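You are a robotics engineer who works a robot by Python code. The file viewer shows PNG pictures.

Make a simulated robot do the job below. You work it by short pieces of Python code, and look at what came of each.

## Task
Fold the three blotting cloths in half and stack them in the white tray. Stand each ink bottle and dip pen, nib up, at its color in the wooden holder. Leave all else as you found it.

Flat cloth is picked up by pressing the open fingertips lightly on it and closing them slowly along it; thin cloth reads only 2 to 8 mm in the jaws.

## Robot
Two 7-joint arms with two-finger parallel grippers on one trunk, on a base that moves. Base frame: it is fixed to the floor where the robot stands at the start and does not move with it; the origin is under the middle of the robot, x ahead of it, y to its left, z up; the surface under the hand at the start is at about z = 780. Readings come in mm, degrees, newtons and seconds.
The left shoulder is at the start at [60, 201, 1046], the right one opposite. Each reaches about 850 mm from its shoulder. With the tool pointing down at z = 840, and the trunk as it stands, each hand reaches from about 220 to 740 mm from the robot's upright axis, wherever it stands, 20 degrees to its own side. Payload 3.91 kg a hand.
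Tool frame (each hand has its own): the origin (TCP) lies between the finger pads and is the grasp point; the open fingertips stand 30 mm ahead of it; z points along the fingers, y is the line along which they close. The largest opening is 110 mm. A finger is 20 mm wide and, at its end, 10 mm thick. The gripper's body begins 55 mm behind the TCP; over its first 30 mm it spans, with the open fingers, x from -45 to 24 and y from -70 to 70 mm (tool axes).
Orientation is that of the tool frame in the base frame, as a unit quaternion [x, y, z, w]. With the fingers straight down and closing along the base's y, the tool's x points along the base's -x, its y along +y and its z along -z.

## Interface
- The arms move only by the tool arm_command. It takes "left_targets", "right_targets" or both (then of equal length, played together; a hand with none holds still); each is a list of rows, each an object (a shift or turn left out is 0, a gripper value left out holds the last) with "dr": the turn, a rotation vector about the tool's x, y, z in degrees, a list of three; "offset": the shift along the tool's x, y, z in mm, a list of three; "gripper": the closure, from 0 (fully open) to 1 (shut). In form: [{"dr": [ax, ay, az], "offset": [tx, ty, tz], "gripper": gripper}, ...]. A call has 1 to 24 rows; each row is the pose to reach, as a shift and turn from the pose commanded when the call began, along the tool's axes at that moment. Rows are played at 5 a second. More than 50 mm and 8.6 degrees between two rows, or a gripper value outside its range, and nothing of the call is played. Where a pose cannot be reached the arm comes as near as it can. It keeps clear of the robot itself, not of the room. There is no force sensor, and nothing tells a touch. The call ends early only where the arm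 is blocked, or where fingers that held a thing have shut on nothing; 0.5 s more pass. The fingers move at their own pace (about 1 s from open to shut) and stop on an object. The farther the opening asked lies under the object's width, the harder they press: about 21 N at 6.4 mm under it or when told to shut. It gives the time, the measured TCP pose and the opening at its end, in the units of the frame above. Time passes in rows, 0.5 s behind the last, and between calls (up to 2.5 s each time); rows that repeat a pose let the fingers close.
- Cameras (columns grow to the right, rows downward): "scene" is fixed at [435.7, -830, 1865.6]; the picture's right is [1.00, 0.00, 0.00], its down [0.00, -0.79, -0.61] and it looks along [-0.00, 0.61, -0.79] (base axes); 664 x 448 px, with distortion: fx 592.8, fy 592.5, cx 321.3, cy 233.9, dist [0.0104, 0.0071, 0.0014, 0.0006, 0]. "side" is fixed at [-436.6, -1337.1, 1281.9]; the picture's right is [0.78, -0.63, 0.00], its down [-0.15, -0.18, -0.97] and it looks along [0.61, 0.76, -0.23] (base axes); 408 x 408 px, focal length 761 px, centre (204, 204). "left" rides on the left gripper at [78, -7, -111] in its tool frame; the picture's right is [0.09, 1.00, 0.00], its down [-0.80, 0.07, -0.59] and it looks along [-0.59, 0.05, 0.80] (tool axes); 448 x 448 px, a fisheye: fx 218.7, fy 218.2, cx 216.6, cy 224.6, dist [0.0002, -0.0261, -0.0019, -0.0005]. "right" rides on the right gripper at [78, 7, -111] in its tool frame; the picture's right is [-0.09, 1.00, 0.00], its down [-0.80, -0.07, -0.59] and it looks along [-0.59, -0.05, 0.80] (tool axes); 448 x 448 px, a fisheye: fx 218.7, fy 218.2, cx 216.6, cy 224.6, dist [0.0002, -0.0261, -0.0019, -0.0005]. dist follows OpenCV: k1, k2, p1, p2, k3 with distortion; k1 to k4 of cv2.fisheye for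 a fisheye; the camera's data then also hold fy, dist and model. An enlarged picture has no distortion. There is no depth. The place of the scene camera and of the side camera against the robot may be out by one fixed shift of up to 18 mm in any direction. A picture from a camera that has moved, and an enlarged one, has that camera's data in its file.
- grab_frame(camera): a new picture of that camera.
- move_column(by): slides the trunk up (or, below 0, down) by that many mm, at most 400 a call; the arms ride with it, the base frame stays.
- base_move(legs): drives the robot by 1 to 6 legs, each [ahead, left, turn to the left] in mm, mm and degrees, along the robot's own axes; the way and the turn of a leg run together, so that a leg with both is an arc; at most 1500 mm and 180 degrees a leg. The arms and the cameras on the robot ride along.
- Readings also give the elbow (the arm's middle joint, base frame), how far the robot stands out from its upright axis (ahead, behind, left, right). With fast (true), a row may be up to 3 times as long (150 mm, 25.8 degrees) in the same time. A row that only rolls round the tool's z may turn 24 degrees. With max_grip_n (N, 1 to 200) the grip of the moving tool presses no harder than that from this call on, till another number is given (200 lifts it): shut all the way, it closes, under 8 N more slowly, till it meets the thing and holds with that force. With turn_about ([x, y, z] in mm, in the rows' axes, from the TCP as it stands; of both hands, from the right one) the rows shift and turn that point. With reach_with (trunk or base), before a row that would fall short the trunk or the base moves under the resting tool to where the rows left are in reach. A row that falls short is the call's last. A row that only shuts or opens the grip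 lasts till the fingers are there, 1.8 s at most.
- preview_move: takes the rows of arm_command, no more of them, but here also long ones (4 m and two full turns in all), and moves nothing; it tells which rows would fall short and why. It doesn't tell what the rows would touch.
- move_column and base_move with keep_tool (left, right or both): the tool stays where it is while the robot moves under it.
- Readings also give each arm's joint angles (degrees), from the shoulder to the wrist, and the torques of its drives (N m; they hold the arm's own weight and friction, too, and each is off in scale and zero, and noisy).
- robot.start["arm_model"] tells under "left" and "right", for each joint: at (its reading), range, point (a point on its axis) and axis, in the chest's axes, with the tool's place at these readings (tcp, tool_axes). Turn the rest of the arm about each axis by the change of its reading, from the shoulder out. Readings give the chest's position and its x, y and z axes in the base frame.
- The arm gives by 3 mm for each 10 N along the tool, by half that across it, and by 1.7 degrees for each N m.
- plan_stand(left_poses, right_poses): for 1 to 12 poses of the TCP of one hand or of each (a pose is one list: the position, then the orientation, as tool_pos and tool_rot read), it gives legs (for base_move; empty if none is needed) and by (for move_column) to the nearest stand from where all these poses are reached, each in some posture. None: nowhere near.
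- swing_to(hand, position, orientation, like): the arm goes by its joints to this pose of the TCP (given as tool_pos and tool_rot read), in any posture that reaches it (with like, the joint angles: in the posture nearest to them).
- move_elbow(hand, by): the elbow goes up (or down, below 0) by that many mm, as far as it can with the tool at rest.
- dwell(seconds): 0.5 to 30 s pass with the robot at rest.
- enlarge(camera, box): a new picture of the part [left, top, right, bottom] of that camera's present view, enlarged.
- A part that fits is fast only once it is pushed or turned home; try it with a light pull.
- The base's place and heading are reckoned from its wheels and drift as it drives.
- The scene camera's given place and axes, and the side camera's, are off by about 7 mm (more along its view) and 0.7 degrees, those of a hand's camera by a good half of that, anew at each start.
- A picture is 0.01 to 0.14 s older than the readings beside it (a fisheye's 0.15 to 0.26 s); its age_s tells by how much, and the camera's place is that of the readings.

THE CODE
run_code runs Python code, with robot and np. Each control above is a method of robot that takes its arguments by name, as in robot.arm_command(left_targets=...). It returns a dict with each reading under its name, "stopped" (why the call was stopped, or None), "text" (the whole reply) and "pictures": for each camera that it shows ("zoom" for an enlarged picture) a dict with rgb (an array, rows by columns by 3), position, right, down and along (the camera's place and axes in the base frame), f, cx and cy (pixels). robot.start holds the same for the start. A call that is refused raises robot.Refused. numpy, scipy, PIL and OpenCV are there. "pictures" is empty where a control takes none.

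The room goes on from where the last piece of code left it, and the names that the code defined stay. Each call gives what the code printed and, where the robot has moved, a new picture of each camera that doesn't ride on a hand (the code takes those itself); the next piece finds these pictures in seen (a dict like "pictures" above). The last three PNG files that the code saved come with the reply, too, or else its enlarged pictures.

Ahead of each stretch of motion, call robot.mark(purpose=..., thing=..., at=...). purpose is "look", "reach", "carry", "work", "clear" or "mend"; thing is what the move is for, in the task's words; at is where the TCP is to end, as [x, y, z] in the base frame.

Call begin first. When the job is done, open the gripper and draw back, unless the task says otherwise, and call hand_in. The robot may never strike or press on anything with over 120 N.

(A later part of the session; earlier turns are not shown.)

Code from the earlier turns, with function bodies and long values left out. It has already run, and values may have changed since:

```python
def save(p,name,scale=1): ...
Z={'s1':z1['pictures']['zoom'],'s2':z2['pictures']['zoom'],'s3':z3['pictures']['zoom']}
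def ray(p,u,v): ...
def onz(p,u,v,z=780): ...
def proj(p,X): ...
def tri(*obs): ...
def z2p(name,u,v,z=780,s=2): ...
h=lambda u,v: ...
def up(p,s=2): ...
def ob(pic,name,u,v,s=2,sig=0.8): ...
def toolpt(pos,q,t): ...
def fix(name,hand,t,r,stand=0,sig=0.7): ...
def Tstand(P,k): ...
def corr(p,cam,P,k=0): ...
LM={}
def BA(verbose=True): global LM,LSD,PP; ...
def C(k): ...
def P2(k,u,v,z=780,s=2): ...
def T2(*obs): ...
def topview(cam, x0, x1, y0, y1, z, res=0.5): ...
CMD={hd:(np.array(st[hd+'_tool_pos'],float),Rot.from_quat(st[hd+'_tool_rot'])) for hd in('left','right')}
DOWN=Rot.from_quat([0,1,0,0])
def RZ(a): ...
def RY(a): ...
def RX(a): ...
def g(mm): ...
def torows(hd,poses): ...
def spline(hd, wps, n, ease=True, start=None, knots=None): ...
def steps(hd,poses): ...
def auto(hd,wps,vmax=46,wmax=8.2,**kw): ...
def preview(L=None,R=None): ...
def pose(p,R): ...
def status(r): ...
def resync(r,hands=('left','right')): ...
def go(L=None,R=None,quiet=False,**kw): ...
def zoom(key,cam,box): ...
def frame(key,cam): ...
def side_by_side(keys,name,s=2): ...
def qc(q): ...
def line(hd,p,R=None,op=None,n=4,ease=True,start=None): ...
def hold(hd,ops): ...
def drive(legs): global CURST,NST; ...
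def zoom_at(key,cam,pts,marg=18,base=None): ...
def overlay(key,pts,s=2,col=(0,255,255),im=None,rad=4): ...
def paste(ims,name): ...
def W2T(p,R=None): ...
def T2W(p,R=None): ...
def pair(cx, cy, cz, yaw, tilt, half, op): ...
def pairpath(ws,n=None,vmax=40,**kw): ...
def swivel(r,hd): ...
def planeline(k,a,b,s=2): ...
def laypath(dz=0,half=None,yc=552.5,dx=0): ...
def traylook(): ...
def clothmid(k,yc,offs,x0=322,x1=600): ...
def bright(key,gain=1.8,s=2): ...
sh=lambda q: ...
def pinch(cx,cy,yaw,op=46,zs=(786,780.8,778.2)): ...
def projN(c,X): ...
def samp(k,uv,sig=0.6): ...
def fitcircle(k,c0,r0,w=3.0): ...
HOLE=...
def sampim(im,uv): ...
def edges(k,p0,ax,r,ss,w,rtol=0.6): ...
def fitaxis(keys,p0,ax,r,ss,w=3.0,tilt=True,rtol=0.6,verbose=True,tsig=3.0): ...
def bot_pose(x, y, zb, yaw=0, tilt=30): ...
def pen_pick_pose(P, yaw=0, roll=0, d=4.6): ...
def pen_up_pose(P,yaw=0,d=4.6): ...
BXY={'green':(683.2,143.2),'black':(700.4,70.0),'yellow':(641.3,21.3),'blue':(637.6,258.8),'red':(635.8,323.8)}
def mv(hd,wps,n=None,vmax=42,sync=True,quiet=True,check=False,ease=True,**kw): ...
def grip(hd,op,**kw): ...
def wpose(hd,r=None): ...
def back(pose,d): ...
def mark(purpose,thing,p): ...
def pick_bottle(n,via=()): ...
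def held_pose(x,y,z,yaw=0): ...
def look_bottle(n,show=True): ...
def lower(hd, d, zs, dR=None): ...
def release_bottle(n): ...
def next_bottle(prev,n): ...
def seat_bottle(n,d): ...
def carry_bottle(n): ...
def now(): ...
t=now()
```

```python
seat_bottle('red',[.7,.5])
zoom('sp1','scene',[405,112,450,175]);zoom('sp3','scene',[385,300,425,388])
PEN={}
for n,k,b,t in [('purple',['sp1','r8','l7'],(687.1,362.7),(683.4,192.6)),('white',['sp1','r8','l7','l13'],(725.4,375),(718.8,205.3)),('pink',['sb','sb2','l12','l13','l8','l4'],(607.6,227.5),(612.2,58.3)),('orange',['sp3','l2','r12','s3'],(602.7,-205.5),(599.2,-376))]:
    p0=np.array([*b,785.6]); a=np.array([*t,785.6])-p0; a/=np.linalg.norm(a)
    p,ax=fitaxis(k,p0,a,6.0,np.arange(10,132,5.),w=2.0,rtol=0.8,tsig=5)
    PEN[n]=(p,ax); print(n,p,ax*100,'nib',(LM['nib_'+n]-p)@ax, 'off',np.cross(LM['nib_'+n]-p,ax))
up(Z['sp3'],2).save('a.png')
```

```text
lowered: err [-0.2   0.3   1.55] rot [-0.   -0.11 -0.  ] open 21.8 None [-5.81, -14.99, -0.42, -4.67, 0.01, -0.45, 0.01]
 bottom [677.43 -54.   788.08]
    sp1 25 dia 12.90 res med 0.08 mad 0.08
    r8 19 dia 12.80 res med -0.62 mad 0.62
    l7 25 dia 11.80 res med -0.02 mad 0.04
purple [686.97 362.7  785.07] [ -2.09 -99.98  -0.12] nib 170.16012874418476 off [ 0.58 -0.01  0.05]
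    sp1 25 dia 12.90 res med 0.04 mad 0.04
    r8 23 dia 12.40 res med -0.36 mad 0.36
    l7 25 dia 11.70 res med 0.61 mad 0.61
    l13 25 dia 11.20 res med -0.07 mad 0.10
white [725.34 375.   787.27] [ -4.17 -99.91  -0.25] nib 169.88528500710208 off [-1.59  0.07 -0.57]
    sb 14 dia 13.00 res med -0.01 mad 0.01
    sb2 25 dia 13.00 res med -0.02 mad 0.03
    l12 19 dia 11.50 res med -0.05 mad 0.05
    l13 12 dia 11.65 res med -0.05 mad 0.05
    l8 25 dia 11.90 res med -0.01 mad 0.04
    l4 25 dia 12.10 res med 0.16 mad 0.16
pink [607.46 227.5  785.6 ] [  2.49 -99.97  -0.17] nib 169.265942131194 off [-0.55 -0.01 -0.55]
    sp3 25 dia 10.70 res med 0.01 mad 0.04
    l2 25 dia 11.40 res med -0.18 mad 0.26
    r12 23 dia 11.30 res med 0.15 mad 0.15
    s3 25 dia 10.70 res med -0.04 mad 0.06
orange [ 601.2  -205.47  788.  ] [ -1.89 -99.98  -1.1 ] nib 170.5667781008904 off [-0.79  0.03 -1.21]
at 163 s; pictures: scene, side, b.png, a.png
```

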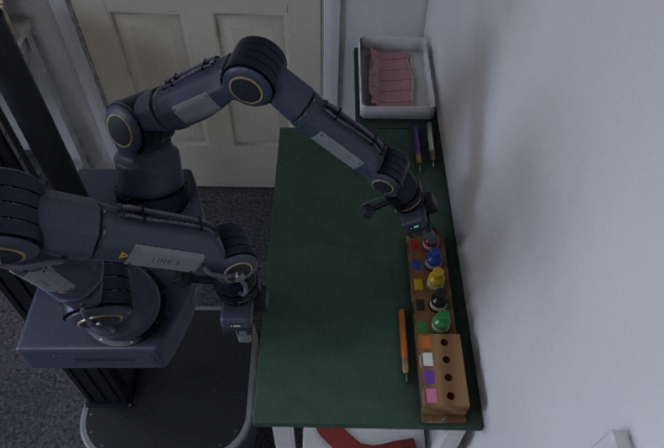

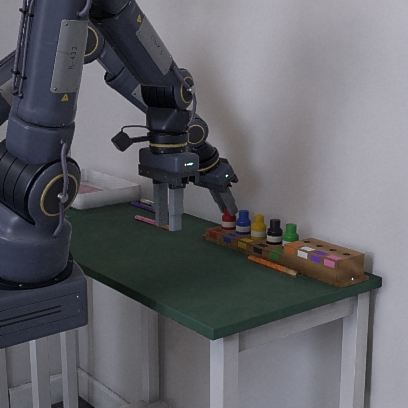

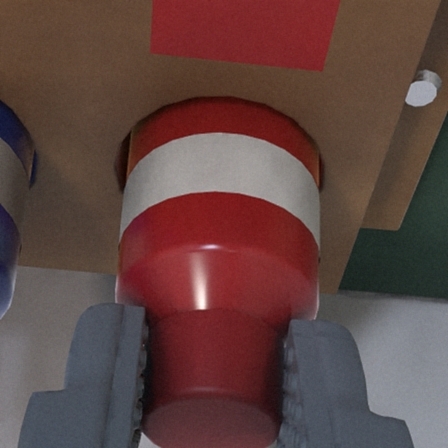

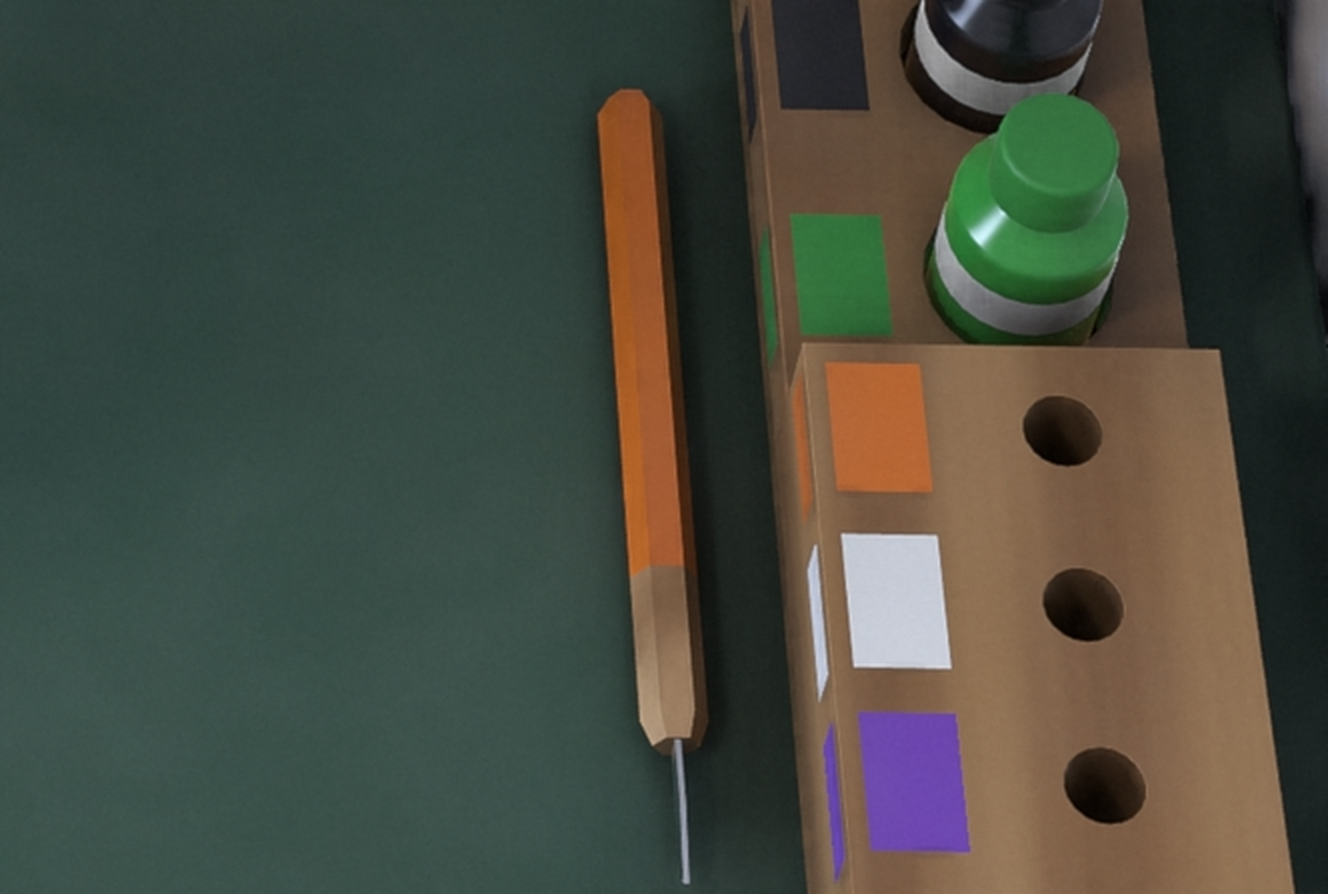

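```python
print('block top corners',P2('sp3',803,344,829.3),P2('s3',304,356,829.3,s=1),P2('s2',251,42,805.2,s=1))
print('plate edge',P2('s3',305,412,788,s=1),P2('sp3',806,890,780),P2('sp3',731,5,780),P2('r12',1068-896,300,788),P2('r12',988-896,277,805.2))
print('orange edges',[P2('sp3',*q,785.6) for q in [(598,120),(663,120),(638,718),(708,718),(631,575),(698,575)]])
print('butt/colour/wood',P2('sp3',630,90,789.5),P2('sp3',665,567,791.3),P2('sp3',675,739,789.5))
# finger thickness from an earlier picture of the shut right hand
k=[kk for kk in Z if kk=='s6'][0]
print(P2('r5',392,205,788),P2('r5',218,374,829.3),P2('r5',440,272,788))
```

```text
block top corners [ 624.91 -285.6   829.3 ] [ 616.92 -430.01  829.3 ] [630.99 -26.53 805.2 ]
plate edge [ 621.58 -442.2   788.  ] [ 622.66 -374.75  780.  ] [ 626.93 -179.72  780.  ] [ 622.82 -284.99  788.  ] [ 623.73 -284.58  805.2 ]
orange edges [array([ 596.07, -210.54,  785.6 ]), array([ 609.4 , -210.58,  785.6 ]), array([ 593.05, -342.32,  785.6 ]), array([ 606.47, -342.35,  785.6 ]), array([ 594.23, -312.4 ,  785.6 ]), array([ 607.28, -312.43,  785.6 ])]
butt/colour/wood [ 602.63 -205.77  789.5 ] [ 600.14 -313.52  791.3 ] [ 599.17 -348.44  789.5 ]
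[ 620.42 -442.42  788.  ] [ 621.33 -429.03  829.3 ] [ 621.5  -429.18  788.  ]
at 163 s; pictures: none, as the robot has not moved
```

```python
PEN={'pink':(np.array([607.5,227.5,785.65]),np.array([.0249,-1,0])),'purple':(np.array([687.2,362.7,785.65]),np.array([-.0215,-1,0])),
     'white':(np.array([725.5,375,785.65]),np.array([-.040,-1,0])),'orange':(np.array([602.8,-205.6,785.65]),np.array([-.021,-1,0]))}
SG=108
def pen_grasp(n,roll=0,d=4.8,dx=0):
    b,a=PEN[n]; a=a/np.linalg.norm(a); yaw=np.degrees(np.arctan2(a[0],-a[1]))
    return pen_pick_pose(b+a*SG+[dx,0,0],yaw,roll,d)
def mv2(Lw,Rw,vmax=42,check=True):
    cv=lambda ws:[(*W2T(p[0],p[1]),p[2] if len(p)>2 else None) for p in ws]
    Lw,Rw=cv(Lw),cv(Rw); n=max(auto('left',Lw,vmax),auto('right',Rw,vmax)); L=spline('left',Lw,n);R=spline('right',Rw,n)
    if check:
        pv=preview(L[:24],R[:24])
        if 'every row' not in pv: print(pv); raise RuntimeError('preview')
    r=go(L,R); 
    if r['stopped']: raise RuntimeError(r['stopped'])
    resync(r); return r
via=release_bottle('red')
gl=pen_grasp('pink'); gr=pen_grasp('orange',6,3.15,-.5)
mark('reach','orange dip pen',gr[0])
Lw=[via[0],(via[1][0],RZ(-10)*RY(-26)*DOWN,34),(gl[0]+[0,-20,55],RZ(-78)*DOWN,26),(*back(gl,22),24)]
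Rw=[([480,-325,935],RZ(-50)*DOWN,22),(*back(gr,60),18),(*back(gr,22),18)]
r=mv2(Lw,Rw)
def look_lying(hd,n,key='hp',extra=()):
    b,a=PEN[n]; a=a/np.linalg.norm(a)
    zoom_at(key,hd,[b+a*5,b+a*135],22)
    p,ax=fitaxis([key,*extra],b,a,6.45,np.arange(8,125,4.),w=2.5,rtol=0.5,tsig=5)
    # where the line of sight meets the pen's height
    c=C(key)['position']; out=[]
    for s in (20,SG):
        Q=p+ax*s; Q=c+(Q-c)*(785.65-c[2])/(Q[2]-c[2]); t=(Q-b)@a; out.append((Q-(b+a*t))[0])
    print(' ',n,'x offset at s=20, grip:',np.round(out,2)); return out
look_lying('right','orange','hp');look_lying('left','pink','hp2')
paste([up(Z['hp']),up(Z['hp2'])],'a.png')
```

```text
grip 35.9 None
t 167.8 stopped None base [8.0, -115.6, 0.1] chest z 1044.6
  left [613.7 116.7 832.3] err [ 0.61  0.48 -0.55] rot err [ 0.   -0.16 -0.03] open 25.7 elbow [351.0, 166.0, 1206.0] 
     q [3.9, 58.0, 1.5, 65.8, -25.5, 57.4, -77.8] tau [-6.33, -18.11, 2.27, -4.76, -0.04, -0.01, -0.05]
  right [ 598.2 -316.9  834.6] err [-0.07 -0.11  0.37] rot err [-0.19 -0.24 -0.  ] open 19.9 elbow [338.0, -323.0, 1246.0] 
     q [-13.0, 55.6, -22.3, 77.7, -3.1, 42.4, 93.4] tau [-6.48, -14.74, -0.04, -3.54, -0.03, -0.18, -0.09]
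    hp 30 dia 12.80 res med 0.00 mad 0.02
  orange x offset at s=20, grip: [-0.11 -0.07]
    hp2 30 dia 12.90 res med 0.00 mad 0.02
  pink x offset at s=20, grip: [-0.02 -0.06]
at 168 s; pictures: scene, side, a.png
```

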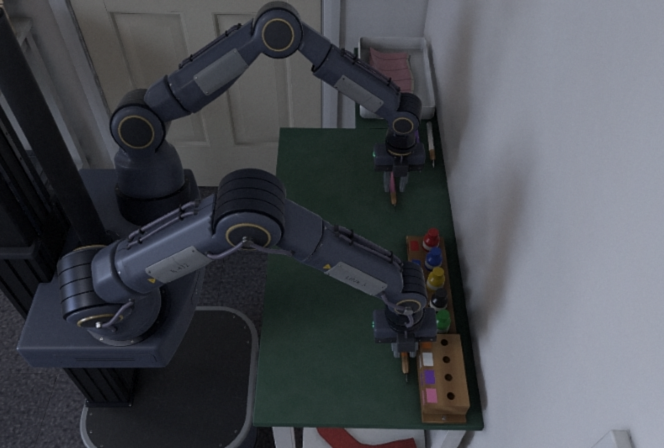

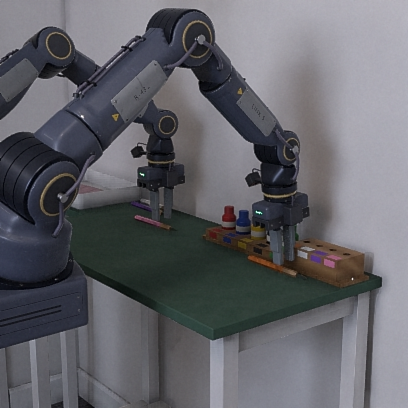

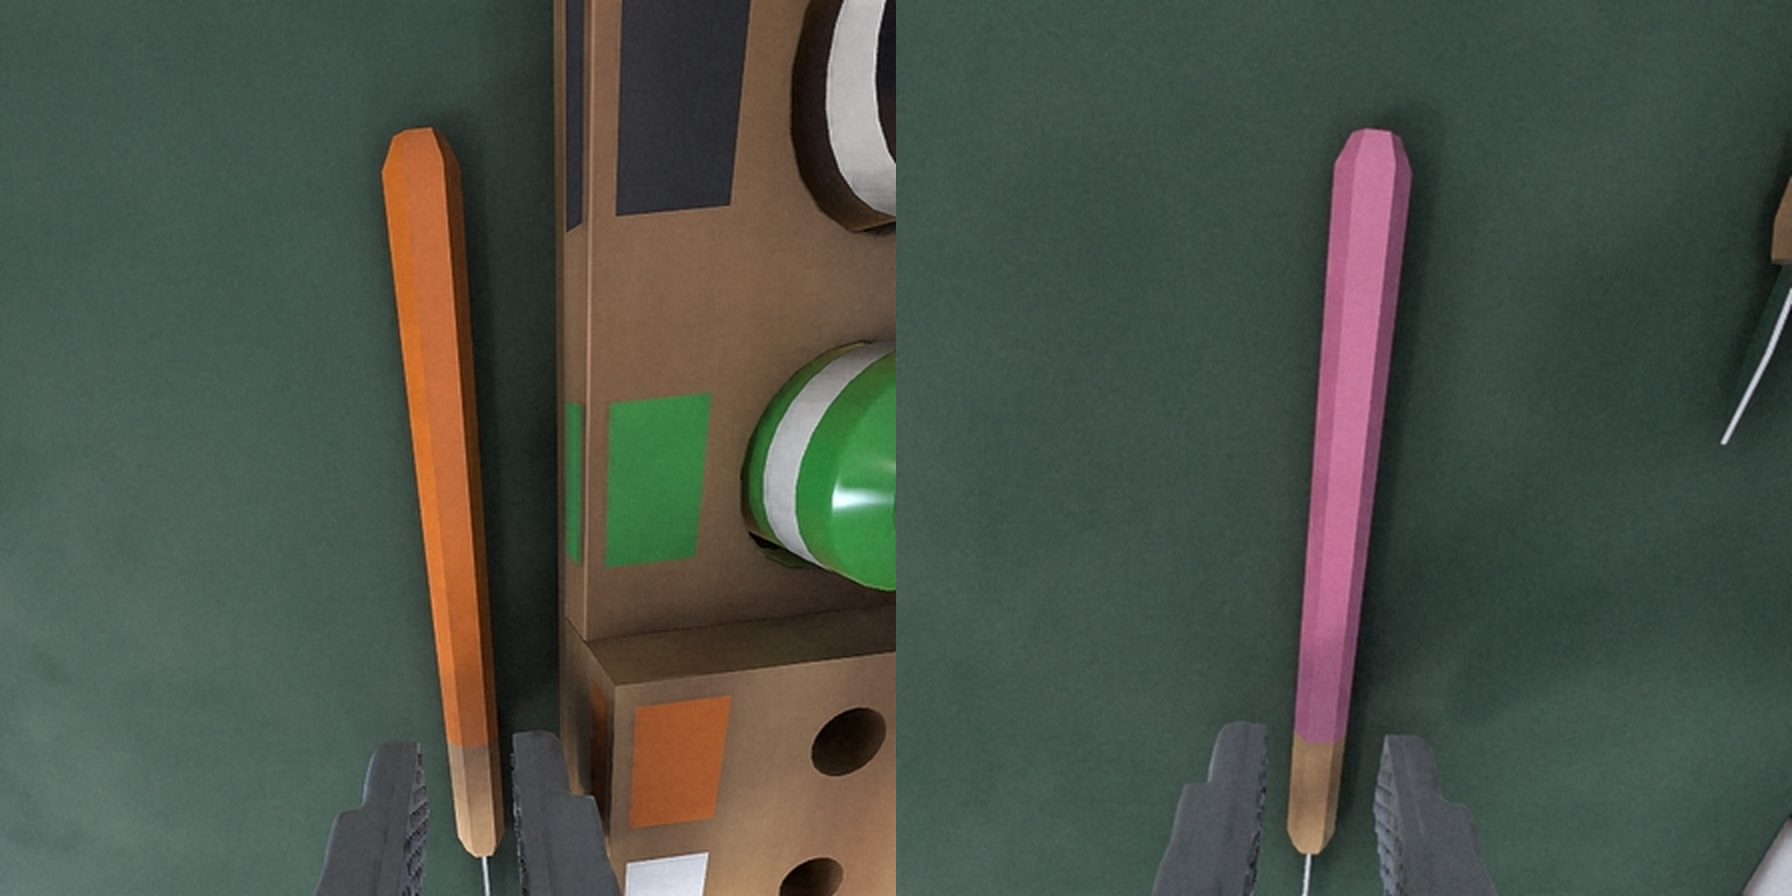

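```python
gl=pen_grasp('pink',0,4.7); gr=pen_grasp('orange',6,3.1,-1.1)
L=spline('left',[(*W2T(*gl),None)],5);R=spline('right',[(*W2T(*gr),None)],5)
r=go(L,R)
if max(abs(np.array(r[hd+'_tool_pos'])-CMD[hd][0]).max() for hd in CMD)<1.2:
    r=go(hold('left',[0]),hold('right',[0]))
    zoom('hp','right',[190,90,270,230]);zoom('hp2','left',[180,90,260,230]);paste([up(Z['hp']),up(Z['hp2'])],'a.png')
```

```text
t 169.1 stopped None base [8.0, -115.6, 0.1] chest z 1044.6
  left [612.5 116.3 811. ] err [-0.59  0.08  0.05] rot err [-0.   -0.   -0.03] open 25.7 elbow [357.0, 165.0, 1195.0] 
     q [4.4, 60.1, 1.1, 66.0, -25.9, 55.2, -77.5] tau [-6.08, -18.54, 2.19, -4.98, -0.06, -0.11, -0.07]
  right [ 600.4 -316.5  812.8] err [0.44 0.34 0.4 ] rot err [ 0.07  0.17 -0.07] open 19.9 elbow [348.0, -323.0, 1231.0] 
     q [-11.6, 58.4, -21.7, 76.5, -2.6, 41.1, 92.9] tau [-6.54, -14.5, -0.25, -3.83, -0.08, -0.18, -0.05]
t 169.9 stopped None base [8.0, -115.6, 0.1] chest z 1044.6
  left [612.7 115.5 811.2] err [-0.39 -0.72  0.25] rot err [-0.   -0.   -0.03] open 11.7 elbow [358.0, 165.0, 1195.0] 
     q [4.3, 60.1, 1.1, 65.9, -25.8, 55.3, -77.4] tau [-6.35, -18.54, 2.19, -4.4, -0.04, -0.02, -0.04]
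  right [ 600.4 -316.5  812. ] err [ 0.44  0.34 -0.4 ] rot err [ 0.07  0.33 -0.07] open 11.7 elbow [349.0, -323.0, 1231.0] 
     q [-11.6, 58.5, -21.7, 76.4, -2.5, 41.1, 92.9] tau [-6.85, -14.96, -0.11, -3.38, -0.03, -0.18, -0.07]
at 170 s; pictures: scene, side, a.png
```

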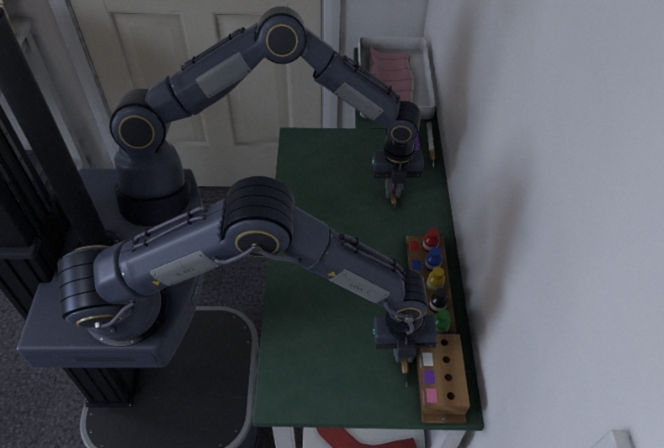

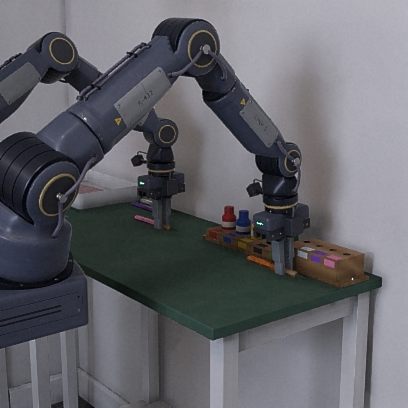

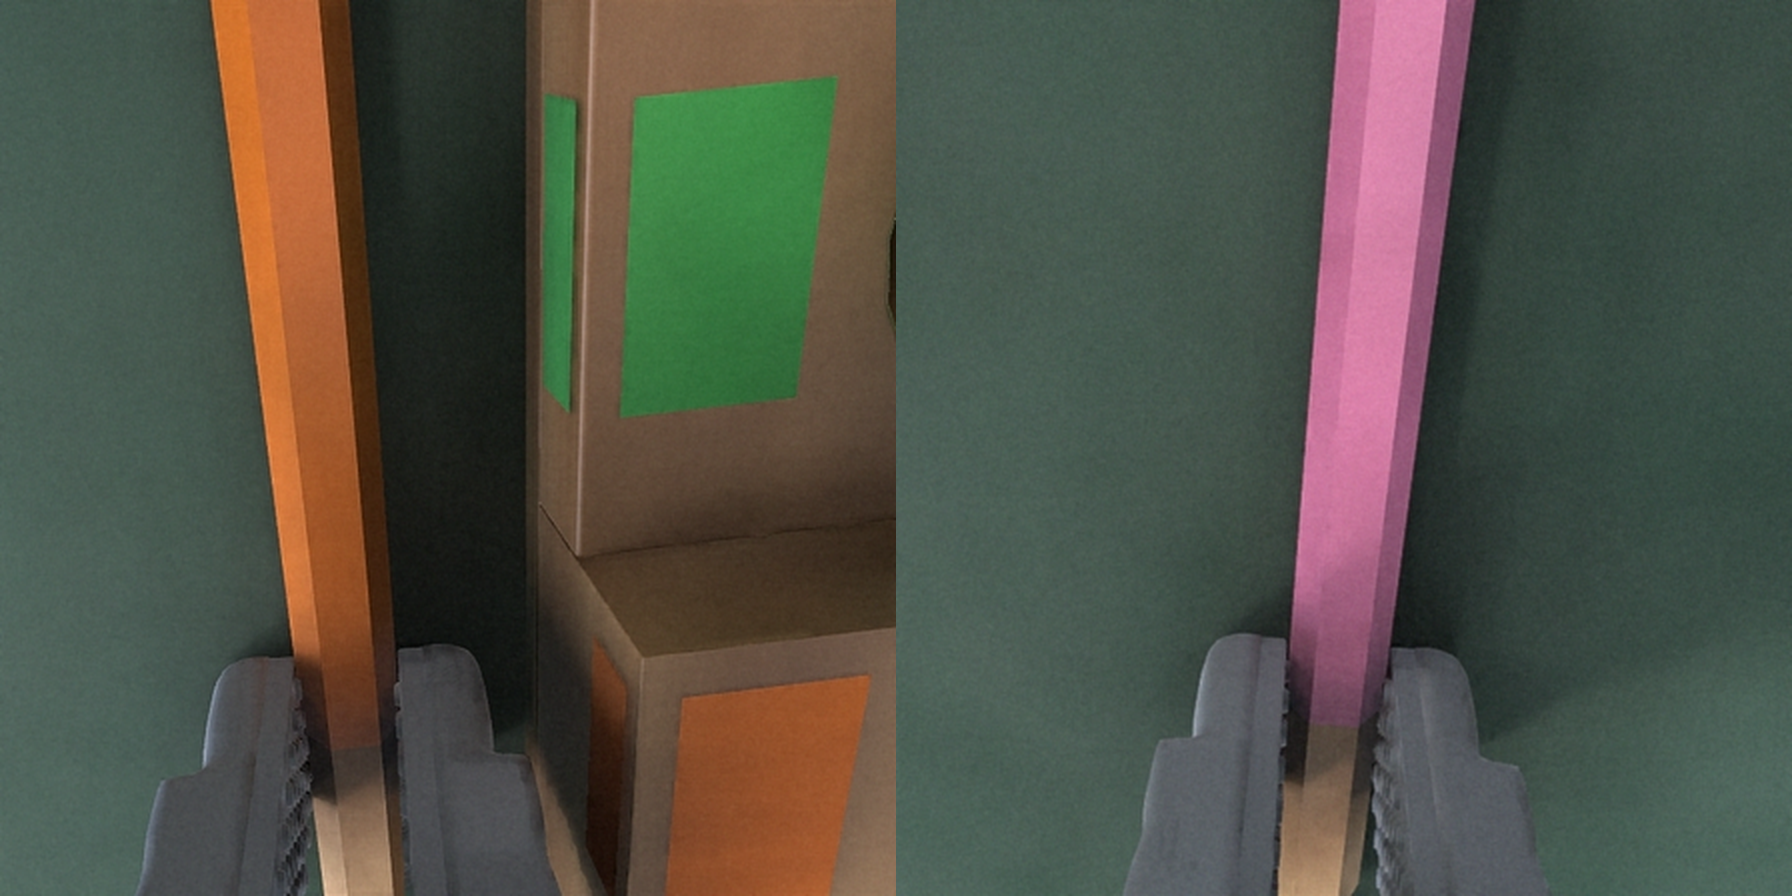

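```python
PIN={}
def record_pen(hd,n):
    p,R=wpose(hd); b,a=PEN[n]; a=a/np.linalg.norm(a)
    gpt=R.inv().apply(b+a*SG-p); at=R.inv().apply(a); print(' grip point',gpt,'axis',at); gpt[1]=0; at[1]=0
    PIN[hd]=(gpt,at/np.linalg.norm(at))
def penpose(hd,P,az,pitch,spin):
    R=RZ(az)*RY(-pitch)*RZ(spin)*DOWN
    return np.array(P,float)-R.apply(PIN[hd][0]),R
def clearance(hd,ps):
    out=[]
    for p,R,_ in ps:
        p,R=T2W(p,R); gpt,at=PIN[hd]; butt=p+R.apply(gpt-at*SG); cam=min((p+R.apply([x,y,z]))[2] for x,z in((104,-122),(88,-100)) for y in(-22,22))
        out.append([*butt,cam,(p+R.apply(gpt+at*62))[2]])
    return np.array(out)
record_pen('right','orange');record_pen('left','pink')
def swing_path(hd,n,az=0):
    x,y=HOLE[n]; p,R=wpose(hd); P0=p+R.apply(PIN[hd][0])
    return [penpose(hd,P0+[-6,0,50],-1,8,-88),penpose(hd,[580,-312,885],0,24,-72),penpose(hd,[578,-310,920],0,44,-50),penpose(hd,[595,-307,948],0,64,-28),
            penpose(hd,[630,-305,960],0,82,-8),penpose(hd,[x-8,y,956],0,90,0),penpose(hd,[x,y,943],0,90,0)]
ws=swing_path('right','orange')
w=[(*W2T(*p),None) for p in ws]; n=auto('right',w,42); ps=spline('right',w,n)
with np.printoptions(precision=0): print(n,clearance('right',ps))
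print(preview(None,ps))
```

```text
grip point [-0.35  0.86 26.56] axis [-1.  0. -0.]
 grip point [ 0.71  0.41 25.55] axis [-1.  0.  0.]
19 [[ 600. -206.  797.  920.  797.]
 [ 594. -206.  826.  949.  827.]
 [ 582. -206.  848.  968.  853.]
 [ 566. -207.  862.  978.  873.]
 [ 552. -209.  870.  981.  889.]
 [ 543. -212.  873.  979.  905.]
 [ 536. -217.  874.  974.  920.]
 [ 530. -222.  873.  967.  935.]
 [ 528. -228.  872.  959.  949.]
 [ 531. -235.  869.  950.  964.]
 [ 538. -243.  867.  941.  978.]
 [ 547. -251.  864.  930.  991.]
 [ 558. -260.  861.  916. 1000.]
 [ 573. -270.  857.  901. 1009.]
 [ 592. -280.  855.  888. 1016.]
 [ 615. -290.  854.  875. 1021.]
 [ 647. -299.  851.  861. 1021.]
 [ 667. -304.  844.  848. 1014.]
 [ 672. -304.  835.  839. 1005.]]
every row is in reach
at 170 s; pictures: scene, side
```

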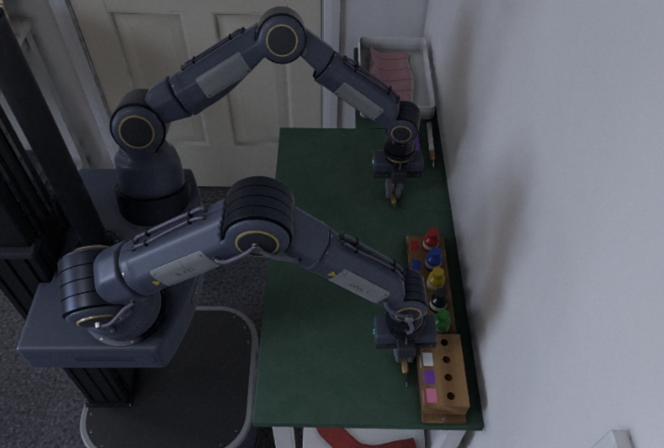

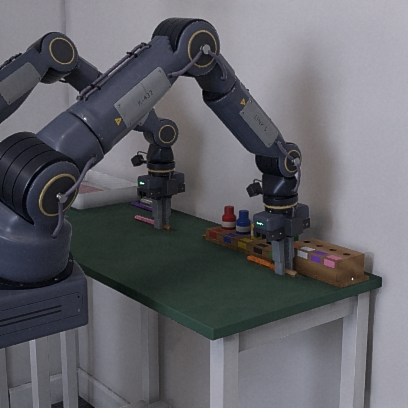

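```python
mark('carry','orange dip pen',penpose('right',[*HOLE['orange'],896],0,90,0)[0])
r=mv('right',ws,quiet=False,n=21)
def look_pen(hd,n,show=True):
    p,R=wpose(hd); gpt,at=PIN[hd]; b=p+R.apply(gpt-at*SG); a=R.apply(at); H=np.array([*HOLE[n],829.3])
    zoom_at('hs','scene',[b+a*70,H],14);zoom_at('hd','side',[b+a*90,H],10);zoom_at('hl',hd,[b+a*60,H],20)
    q,ax=fitaxis(['hs','hd','hl'],b,a,6.1,np.arange(7,62,3.),w=3,rtol=.6)
    q2,ax2=fitaxis(['hs','hd'],b,a,6.1,np.arange(7,62,3.),w=3,rtol=.6,verbose=False)
    print(' expected',b,np.degrees(a[:2]),'seen',q,np.degrees(ax[:2]),'fixed cams',q2,np.degrees(ax2[:2]),'hole',H)
    for k in('hs','hd','hl'): print('  hole in',k,fitcircle(k,H,7.35,2.5))
    if show: paste([overlay(k,[q,q+ax*30,q+ax*60,H],s=2,rad=2).crop((200,0,1128,894)) if k=='hs' else overlay(k,[q,q+ax*30,q+ax*60,H],s=2,rad=2) for k in('hs','hd','hl')],'a.png')
    return q,ax
q,ax=look_pen('right','orange')
```

```text
t 174.5 n 21 world [ 646.27 -304.33  942.6 ] err [ 0.59 -0.13 -0.05] rot [-0.   -0.   -0.22] open 11.7 q [-42.7, 85.5, -66.7, 106.6, 13.7, -65.7, 44.1]
    hs 19 dia 12.80 res med 0.09 mad 0.09
    hd 19 dia 12.70 res med -0.36 mad 0.36
    hl 19 dia 12.90 res med 0.04 mad 0.04
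 expected [ 672.93 -304.43  834.95] [-0.05  0.  ] seen [ 672.39 -304.52  834.95] [-0.06 -0.19] fixed cams [ 673.94 -301.09  834.95] [-0.05 -0.26] hole [ 672.24 -304.2   829.3 ]
  hole in hs (array([ 672.34, -304.21,  829.3 ]), np.float64(7.501053337209367), np.float64(0.11420529554464398))
  hole in hd (array([ 671.48, -304.85,  829.3 ]), np.float64(7.397879851247688), np.float64(0.1680915622032204))
  hole in hl (array([ 673.11, -304.69,  829.3 ]), np.float64(7.912482054046373), np.float64(0.6248041874499903))
at 175 s; pictures: scene, side
```

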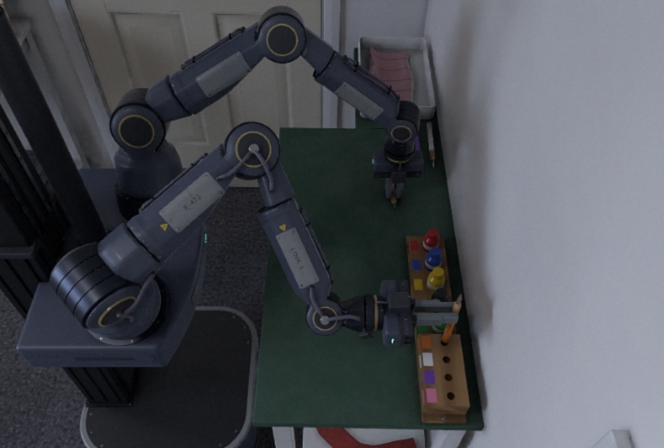

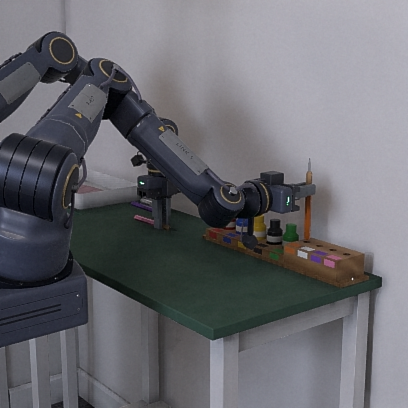

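```python
def show3(q,ax,H):
    ims=[]
    for k in('hs','hd','hl'):
        im=overlay(k,[q,q+ax*30,H],s=2,rad=2); u,v=proj(C(k),q)*2; ims.append(im.crop((int(u-250),int(v-350),int(u+250),int(v+150))))
    paste(ims,'a.png')
show3(q,ax,np.array([*HOLE['orange'],829.3]))
```

```text
at 175 s; pictures: a.png
```

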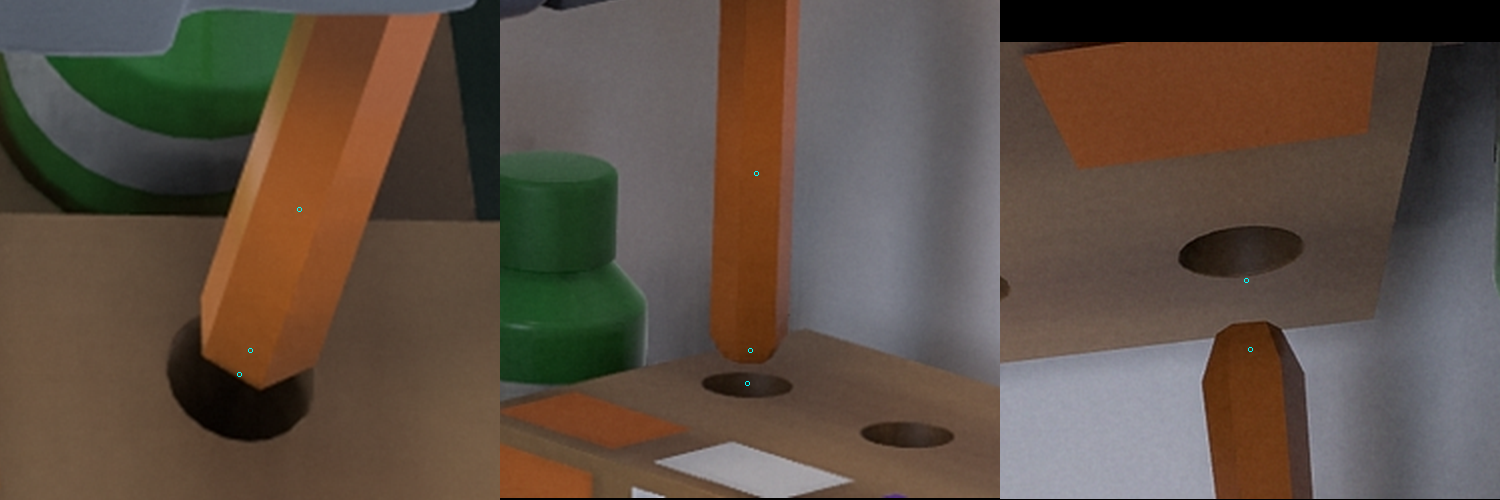

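```python
def butt(hd):
    p,R=wpose(hd); gpt,at=PIN[hd]; return p+R.apply(gpt-at*SG)
def seat_pen(hd,d):
    z0=butt(hd)[2]
    r=lower(hd,d,[2,5,9,z0-821])
    if r['err'][2]>1.8 or r['stopped']: raise RuntimeError('caught at the rim')
    D=CMD[hd][0][2]-(np.array(r[hd+'_tool_pos'])[2]-(butt(hd)[2]-787.0))
    r=lower(hd,[0,0],[7,16,25,D-2.5,D]); print(' butt',butt(hd)); return r
r=seat_pen('right',[-.1,.1])
zoom('hd','side',[280,150,370,290]);zoom('hl','right',[150,40,300,230]);paste([up(Z['hd']),up(Z['hl'])],'a.png')
```

```text
lowered: err [ 0.    0.6  -0.25] rot [0. 0. 0.] open 11.7 None [-6.22, -12.78, -5.33, -0.55, 0.79, -0.96, -0.07]
 lowered: err [-0.1   0.3   1.45] rot [0. 0. 0.] open 11.7 None [-5.9, -12.27, -4.47, -0.26, 0.51, -0.68, -0.07]
 butt [ 672.73 -304.03  788.45]
at 177 s; pictures: scene, side, a.png
```

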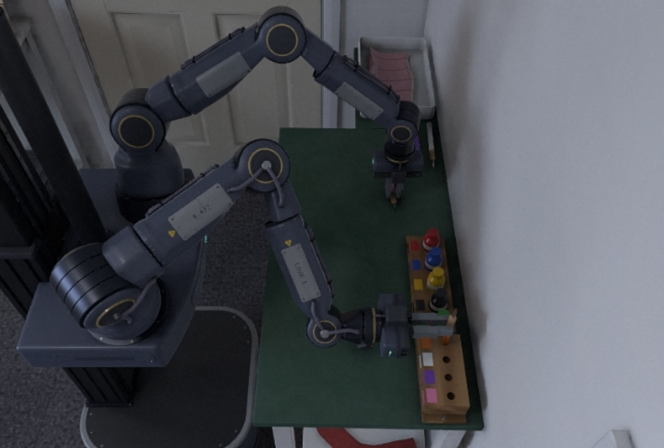

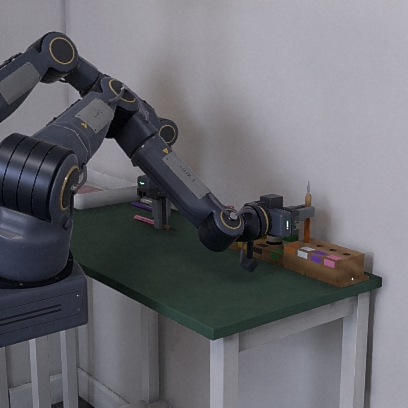

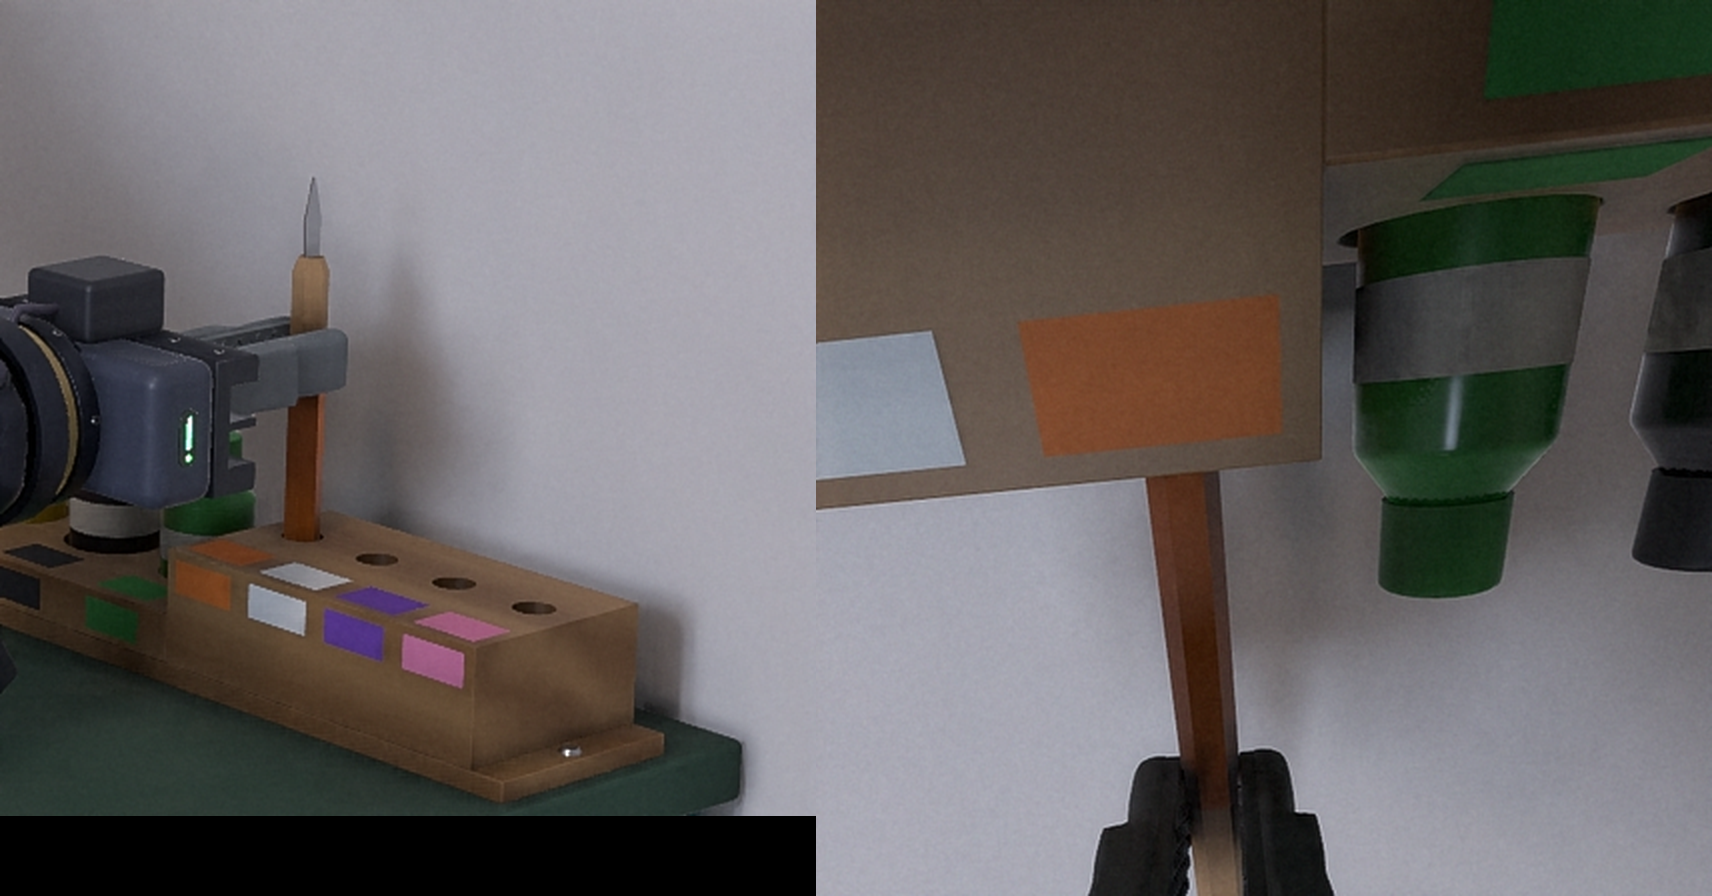

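```python
mark('clear','orange dip pen',[280,-540,965])
grip('right',24)
p,R=wpose('right')
pr=lambda P,az,pt,op:(np.array(P,float),RZ(az)*RY(-pt)*DOWN,op)
r=mv('right',[(p+[-30,0,4],R,26),pr([570,-312,918],0,86,40),pr([470,-400,950],-15,55,80),pr([350,-495,965],-25,20,110),pr([285,-540,965],-30,0,110)],check=True,quiet=False)
print(r['right_elbow'])
def swing_left(n,P1,az,y_mid=None):
    x,y=HOLE[n]; p,R=wpose('left'); P0=p+R.apply(PIN['left'][0])
    return [(p+[-3,-2,40],R),penpose('left',[P0[0]-40,P0[1]-45,880],-2,14,-80),penpose('left',[565,-20,925],-14,40,-48),penpose('left',[565,-170,950],-22,62,-24),
            penpose('left',[585,y+60,962],az-3,82,-6),penpose('left',[x-30,y+11,958],az,90,0),penpose('left',[x-5,y+1.5,952],az,90,0),penpose('left',[x,y,943],az,90,0)]
ws=swing_left('pink',None,-20)
w=[(*W2T(*p),None) for p in ws]; n=auto('left',w,44); ps=spline('left',w,n)
with np.printoptions(precision=0): print(n,clearance('left',ps))
print(preview(ps[:24]))
```

```text
grip 23.8 None
 t 181.9 n 17 world [ 286.33 -542.17  964.8 ] err [ 1.33 -2.16 -0.2 ] rot [0.14 0.08 0.15] open 109.6 q [-29.8, 1.1, -68.5, 116.6, -18.5, 51.9, 1.4]
[73.0, -430.0, 1364.0]
22 [[ 607.  228.  794.  920.  794.]
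 [ 605.  226.  819.  944.  819.]
 [ 589.  215.  847.  970.  849.]
 [ 562.  192.  869.  989.  874.]
 [ 550.  170.  878.  994.  892.]
 [ 543.  150.  881.  993.  908.]
 [ 537.  129.  881.  989.  923.]
 [ 534.  106.  881.  983.  936.]
 [ 531.   80.  879.  976.  948.]
 [ 531.   47.  876.  967.  961.]
 [ 531.    6.  872.  957.  974.]
 [ 533.  -40.  868.  947.  986.]
 [ 536.  -87.  865.  936.  996.]
 [ 541. -135.  861.  922. 1003.]
 [ 546. -187.  859.  910. 1009.]
 [ 554. -240.  857.  899. 1015.]
 [ 564. -291.  856.  889. 1020.]
 [ 576. -336.  856.  878. 1023.]
 [ 606. -375.  853.  866. 1023.]
 [ 645. -403.  849.  854. 1019.]
 [ 666. -411.  843.  847. 1013.]
 [ 670. -412.  835.  840. 1005.]]
every row is in reach
at 182 s; pictures: scene, side
```

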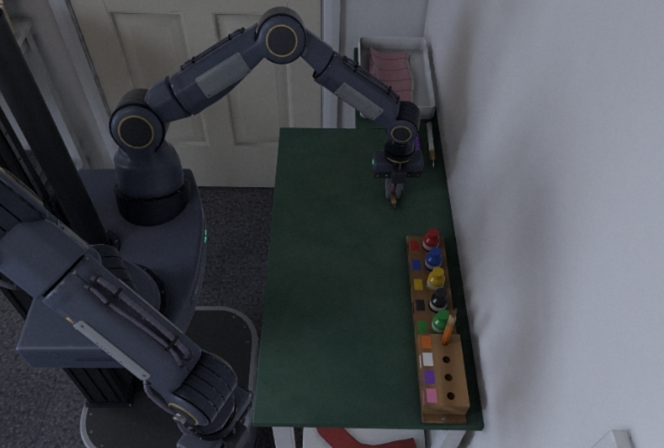

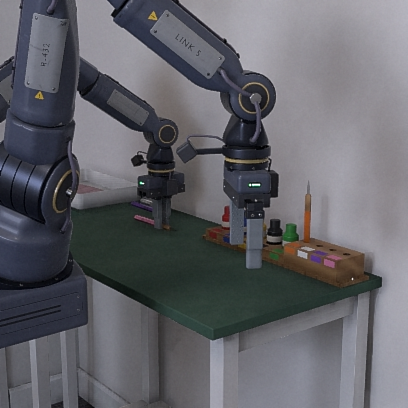

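```python
mark('carry','pink dip pen',penpose('left',[*HOLE['pink'],896],-20,90,0)[0])
r=mv('left',ws,quiet=False,n=24);print(r['left_elbow'])
def look_pen(hd,n):
    p,R=wpose(hd); gpt,at=PIN[hd]; b=p+R.apply(gpt-at*SG); a=R.apply(at); H=np.array([*HOLE[n],829.3])
    zoom_at('hs','scene',[b+a*70,H],14);zoom_at('hd','side',[b+a*90,H],10);zoom_at('hl',hd,[b+a*60,H],20)
    q,ax=fitaxis(['hs','hd','hl'],b,a,6.1,np.arange(7,62,3.),w=3,rtol=.6)
    print(' expected',b,np.degrees(a[:2]),'seen',q,np.degrees(ax[:2]),'hole',H)
    for k in('hs','hd'): print('  hole in',k,fitcircle(k,H,7.35,2.5))
    show3(q,ax,H); return q,ax
q,ax=look_pen('left','pink')
```

```text
t 187.7 n 24 world [ 645.67 -404.03  943.4 ] err [-0.36 -0.78 -0.31] rot [-0.  -0.  -0.1] open 11.7 q [-60.1, 95.0, -39.1, 53.0, 54.5, -35.2, -16.3]
[234.0, -198.0, 1118.0]
    hs 19 dia 12.10 res med 0.06 mad 0.06
    hd 19 dia 13.00 res med -0.09 mad 0.09
    hl 19 dia 12.70 res med 0.01 mad 0.01
 expected [ 669.66 -412.81  834.69] [0. 0.] seen [ 668.29 -413.28  834.69] [ 0.09 -0.1 ] hole [ 670.04 -411.98  829.3 ]
  hole in hs (array([ 670.  , -411.87,  829.3 ]), np.float64(7.415181083887956), np.float64(0.09391346504459364))
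  hole in hd (array([ 669.43, -412.41,  829.3 ]), np.float64(7.442649662750614), np.float64(0.1364985703292878))
at 188 s; pictures: scene, side, a.png
```

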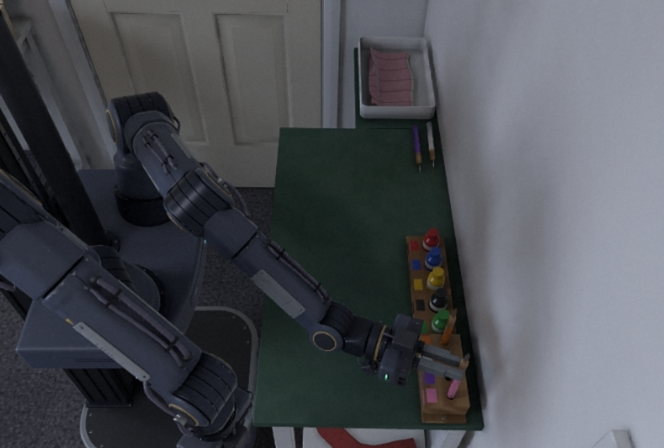

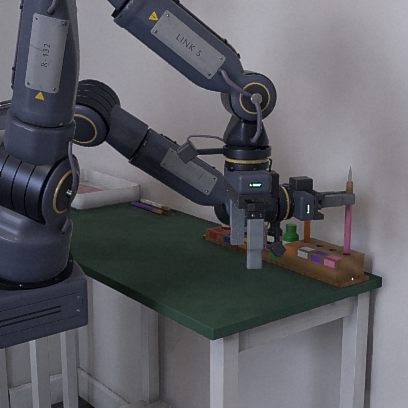

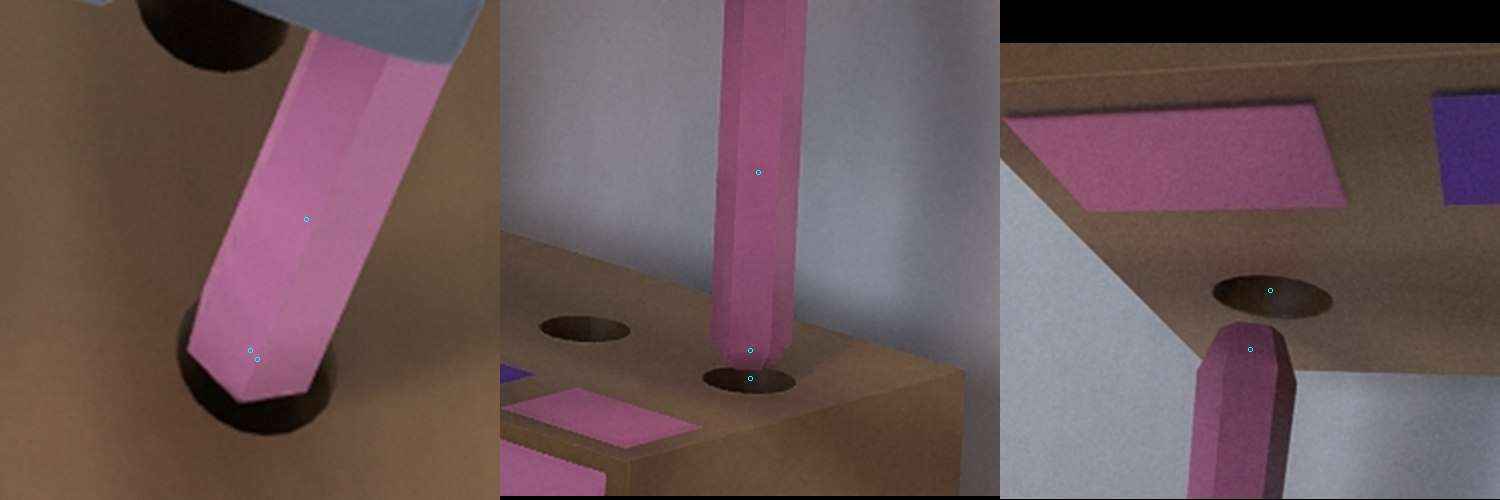

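```python
def seat_pen(hd,d):
    z0=butt(hd)[2]
    r=lower(hd,d,[.5,3.5,8,z0-821])
    if r['err'][2]>1.8 or r['stopped']: raise RuntimeError('caught at the rim')
    D=CMD[hd][0][2]-(np.array(r[hd+'_tool_pos'])[2]-(butt(hd)[2]-787.0))
    r=lower(hd,[0,0],[7,16,25,D-2.5,D]); print(' butt',butt(hd)); return r
r=seat_pen('left',[1.7,1.4])
zoom('hd','side',[280,160,380,290]);zoom('hs','scene',[410,310,490,425]);paste([up(Z['hd'],1),up(Z['hs'],1)],'a.png')
```

```text
lowered: err [-0.1  -0.3   0.99] rot [0.   0.   0.35] open 11.7 None [-4.45, -21.11, -2.85, -4.96, -0.27, -1.09, 0.02]
 lowered: err [-0.3  -0.1   2.29] rot [0. 0. 0.] open 11.7 None [-3.33, -19.36, -2.16, -4.24, -0.05, -0.58, -0.06]
 butt [ 671.06 -411.51  789.29]
at 190 s; pictures: scene, side, a.png
```

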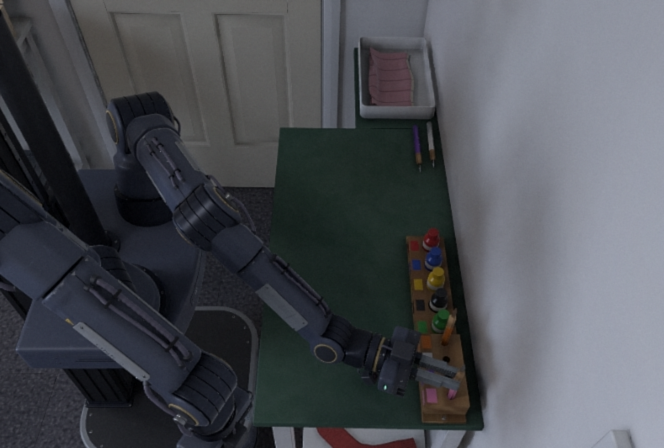

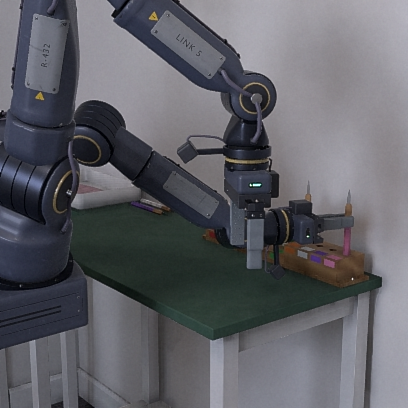

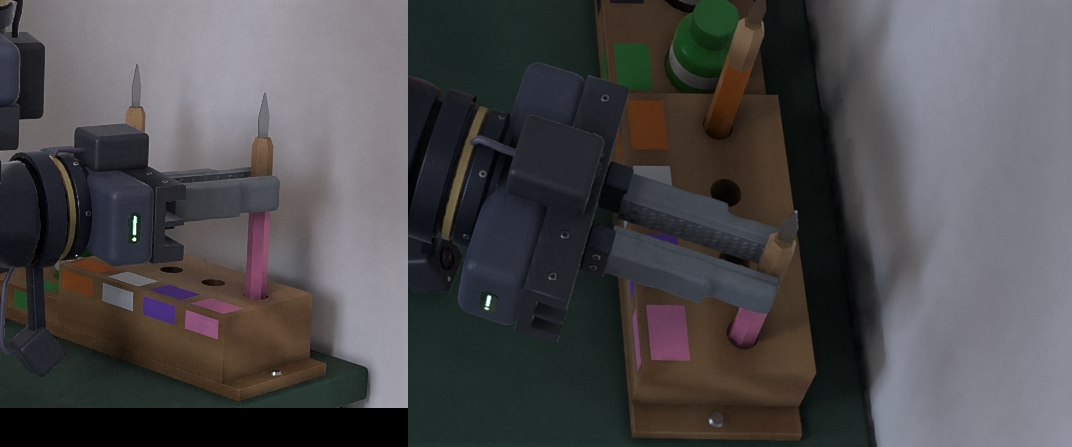

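```python
def leave_pen(n,az,op=21):
    x,y=HOLE[n]; p,R=wpose('left'); mark('clear',n+' dip pen',back((p,R),70)[0])
    grip('left',op)
    return [(back((p,R),28)[0]+[0,0,3],R,op),(*penpose('left',[592,y+45,915],az-2,86,-3),24),(*penpose('left',[565,-170,940],-22,62,-24),24),(*penpose('left',[570,-10,915],-14,40,-48),24)]
via=leave_pen('pink',-20)
gl=pen_grasp('purple',3,4.1)
mark('reach','purple dip pen',gl[0])
ws=via+[(*penpose('left',[615,170,865],-3,14,-80),24),(*back(gl,45),24),(*back(gl,22),24)]
r=mv('left',ws,vmax=48,check=True,quiet=False)
look_lying('left','purple','hp');look_lying('left','white','hp2')
frame('L2','left');paste([up(Z['hp']),up(Z['L2'])],'a.png')
```

```text
grip 20.7 None
 t 197.2 n 24 world [681.33 255.14 834.5 ] err [-1.04  0.36  1.02] rot [-0.05  0.    0.04] open 23.8 q [18.0, 71.5, 14.0, 29.7, -33.1, 73.5, -98.1]
    hp 30 dia 12.80 res med 0.01 mad 0.01
  purple x offset at s=20, grip: [-0.29 -0.22]
    hp2 30 dia 12.40 res med -0.01 mad 0.01
  white x offset at s=20, grip: [ 0.03 -0.12]
at 197 s; pictures: scene, side, a.png
```

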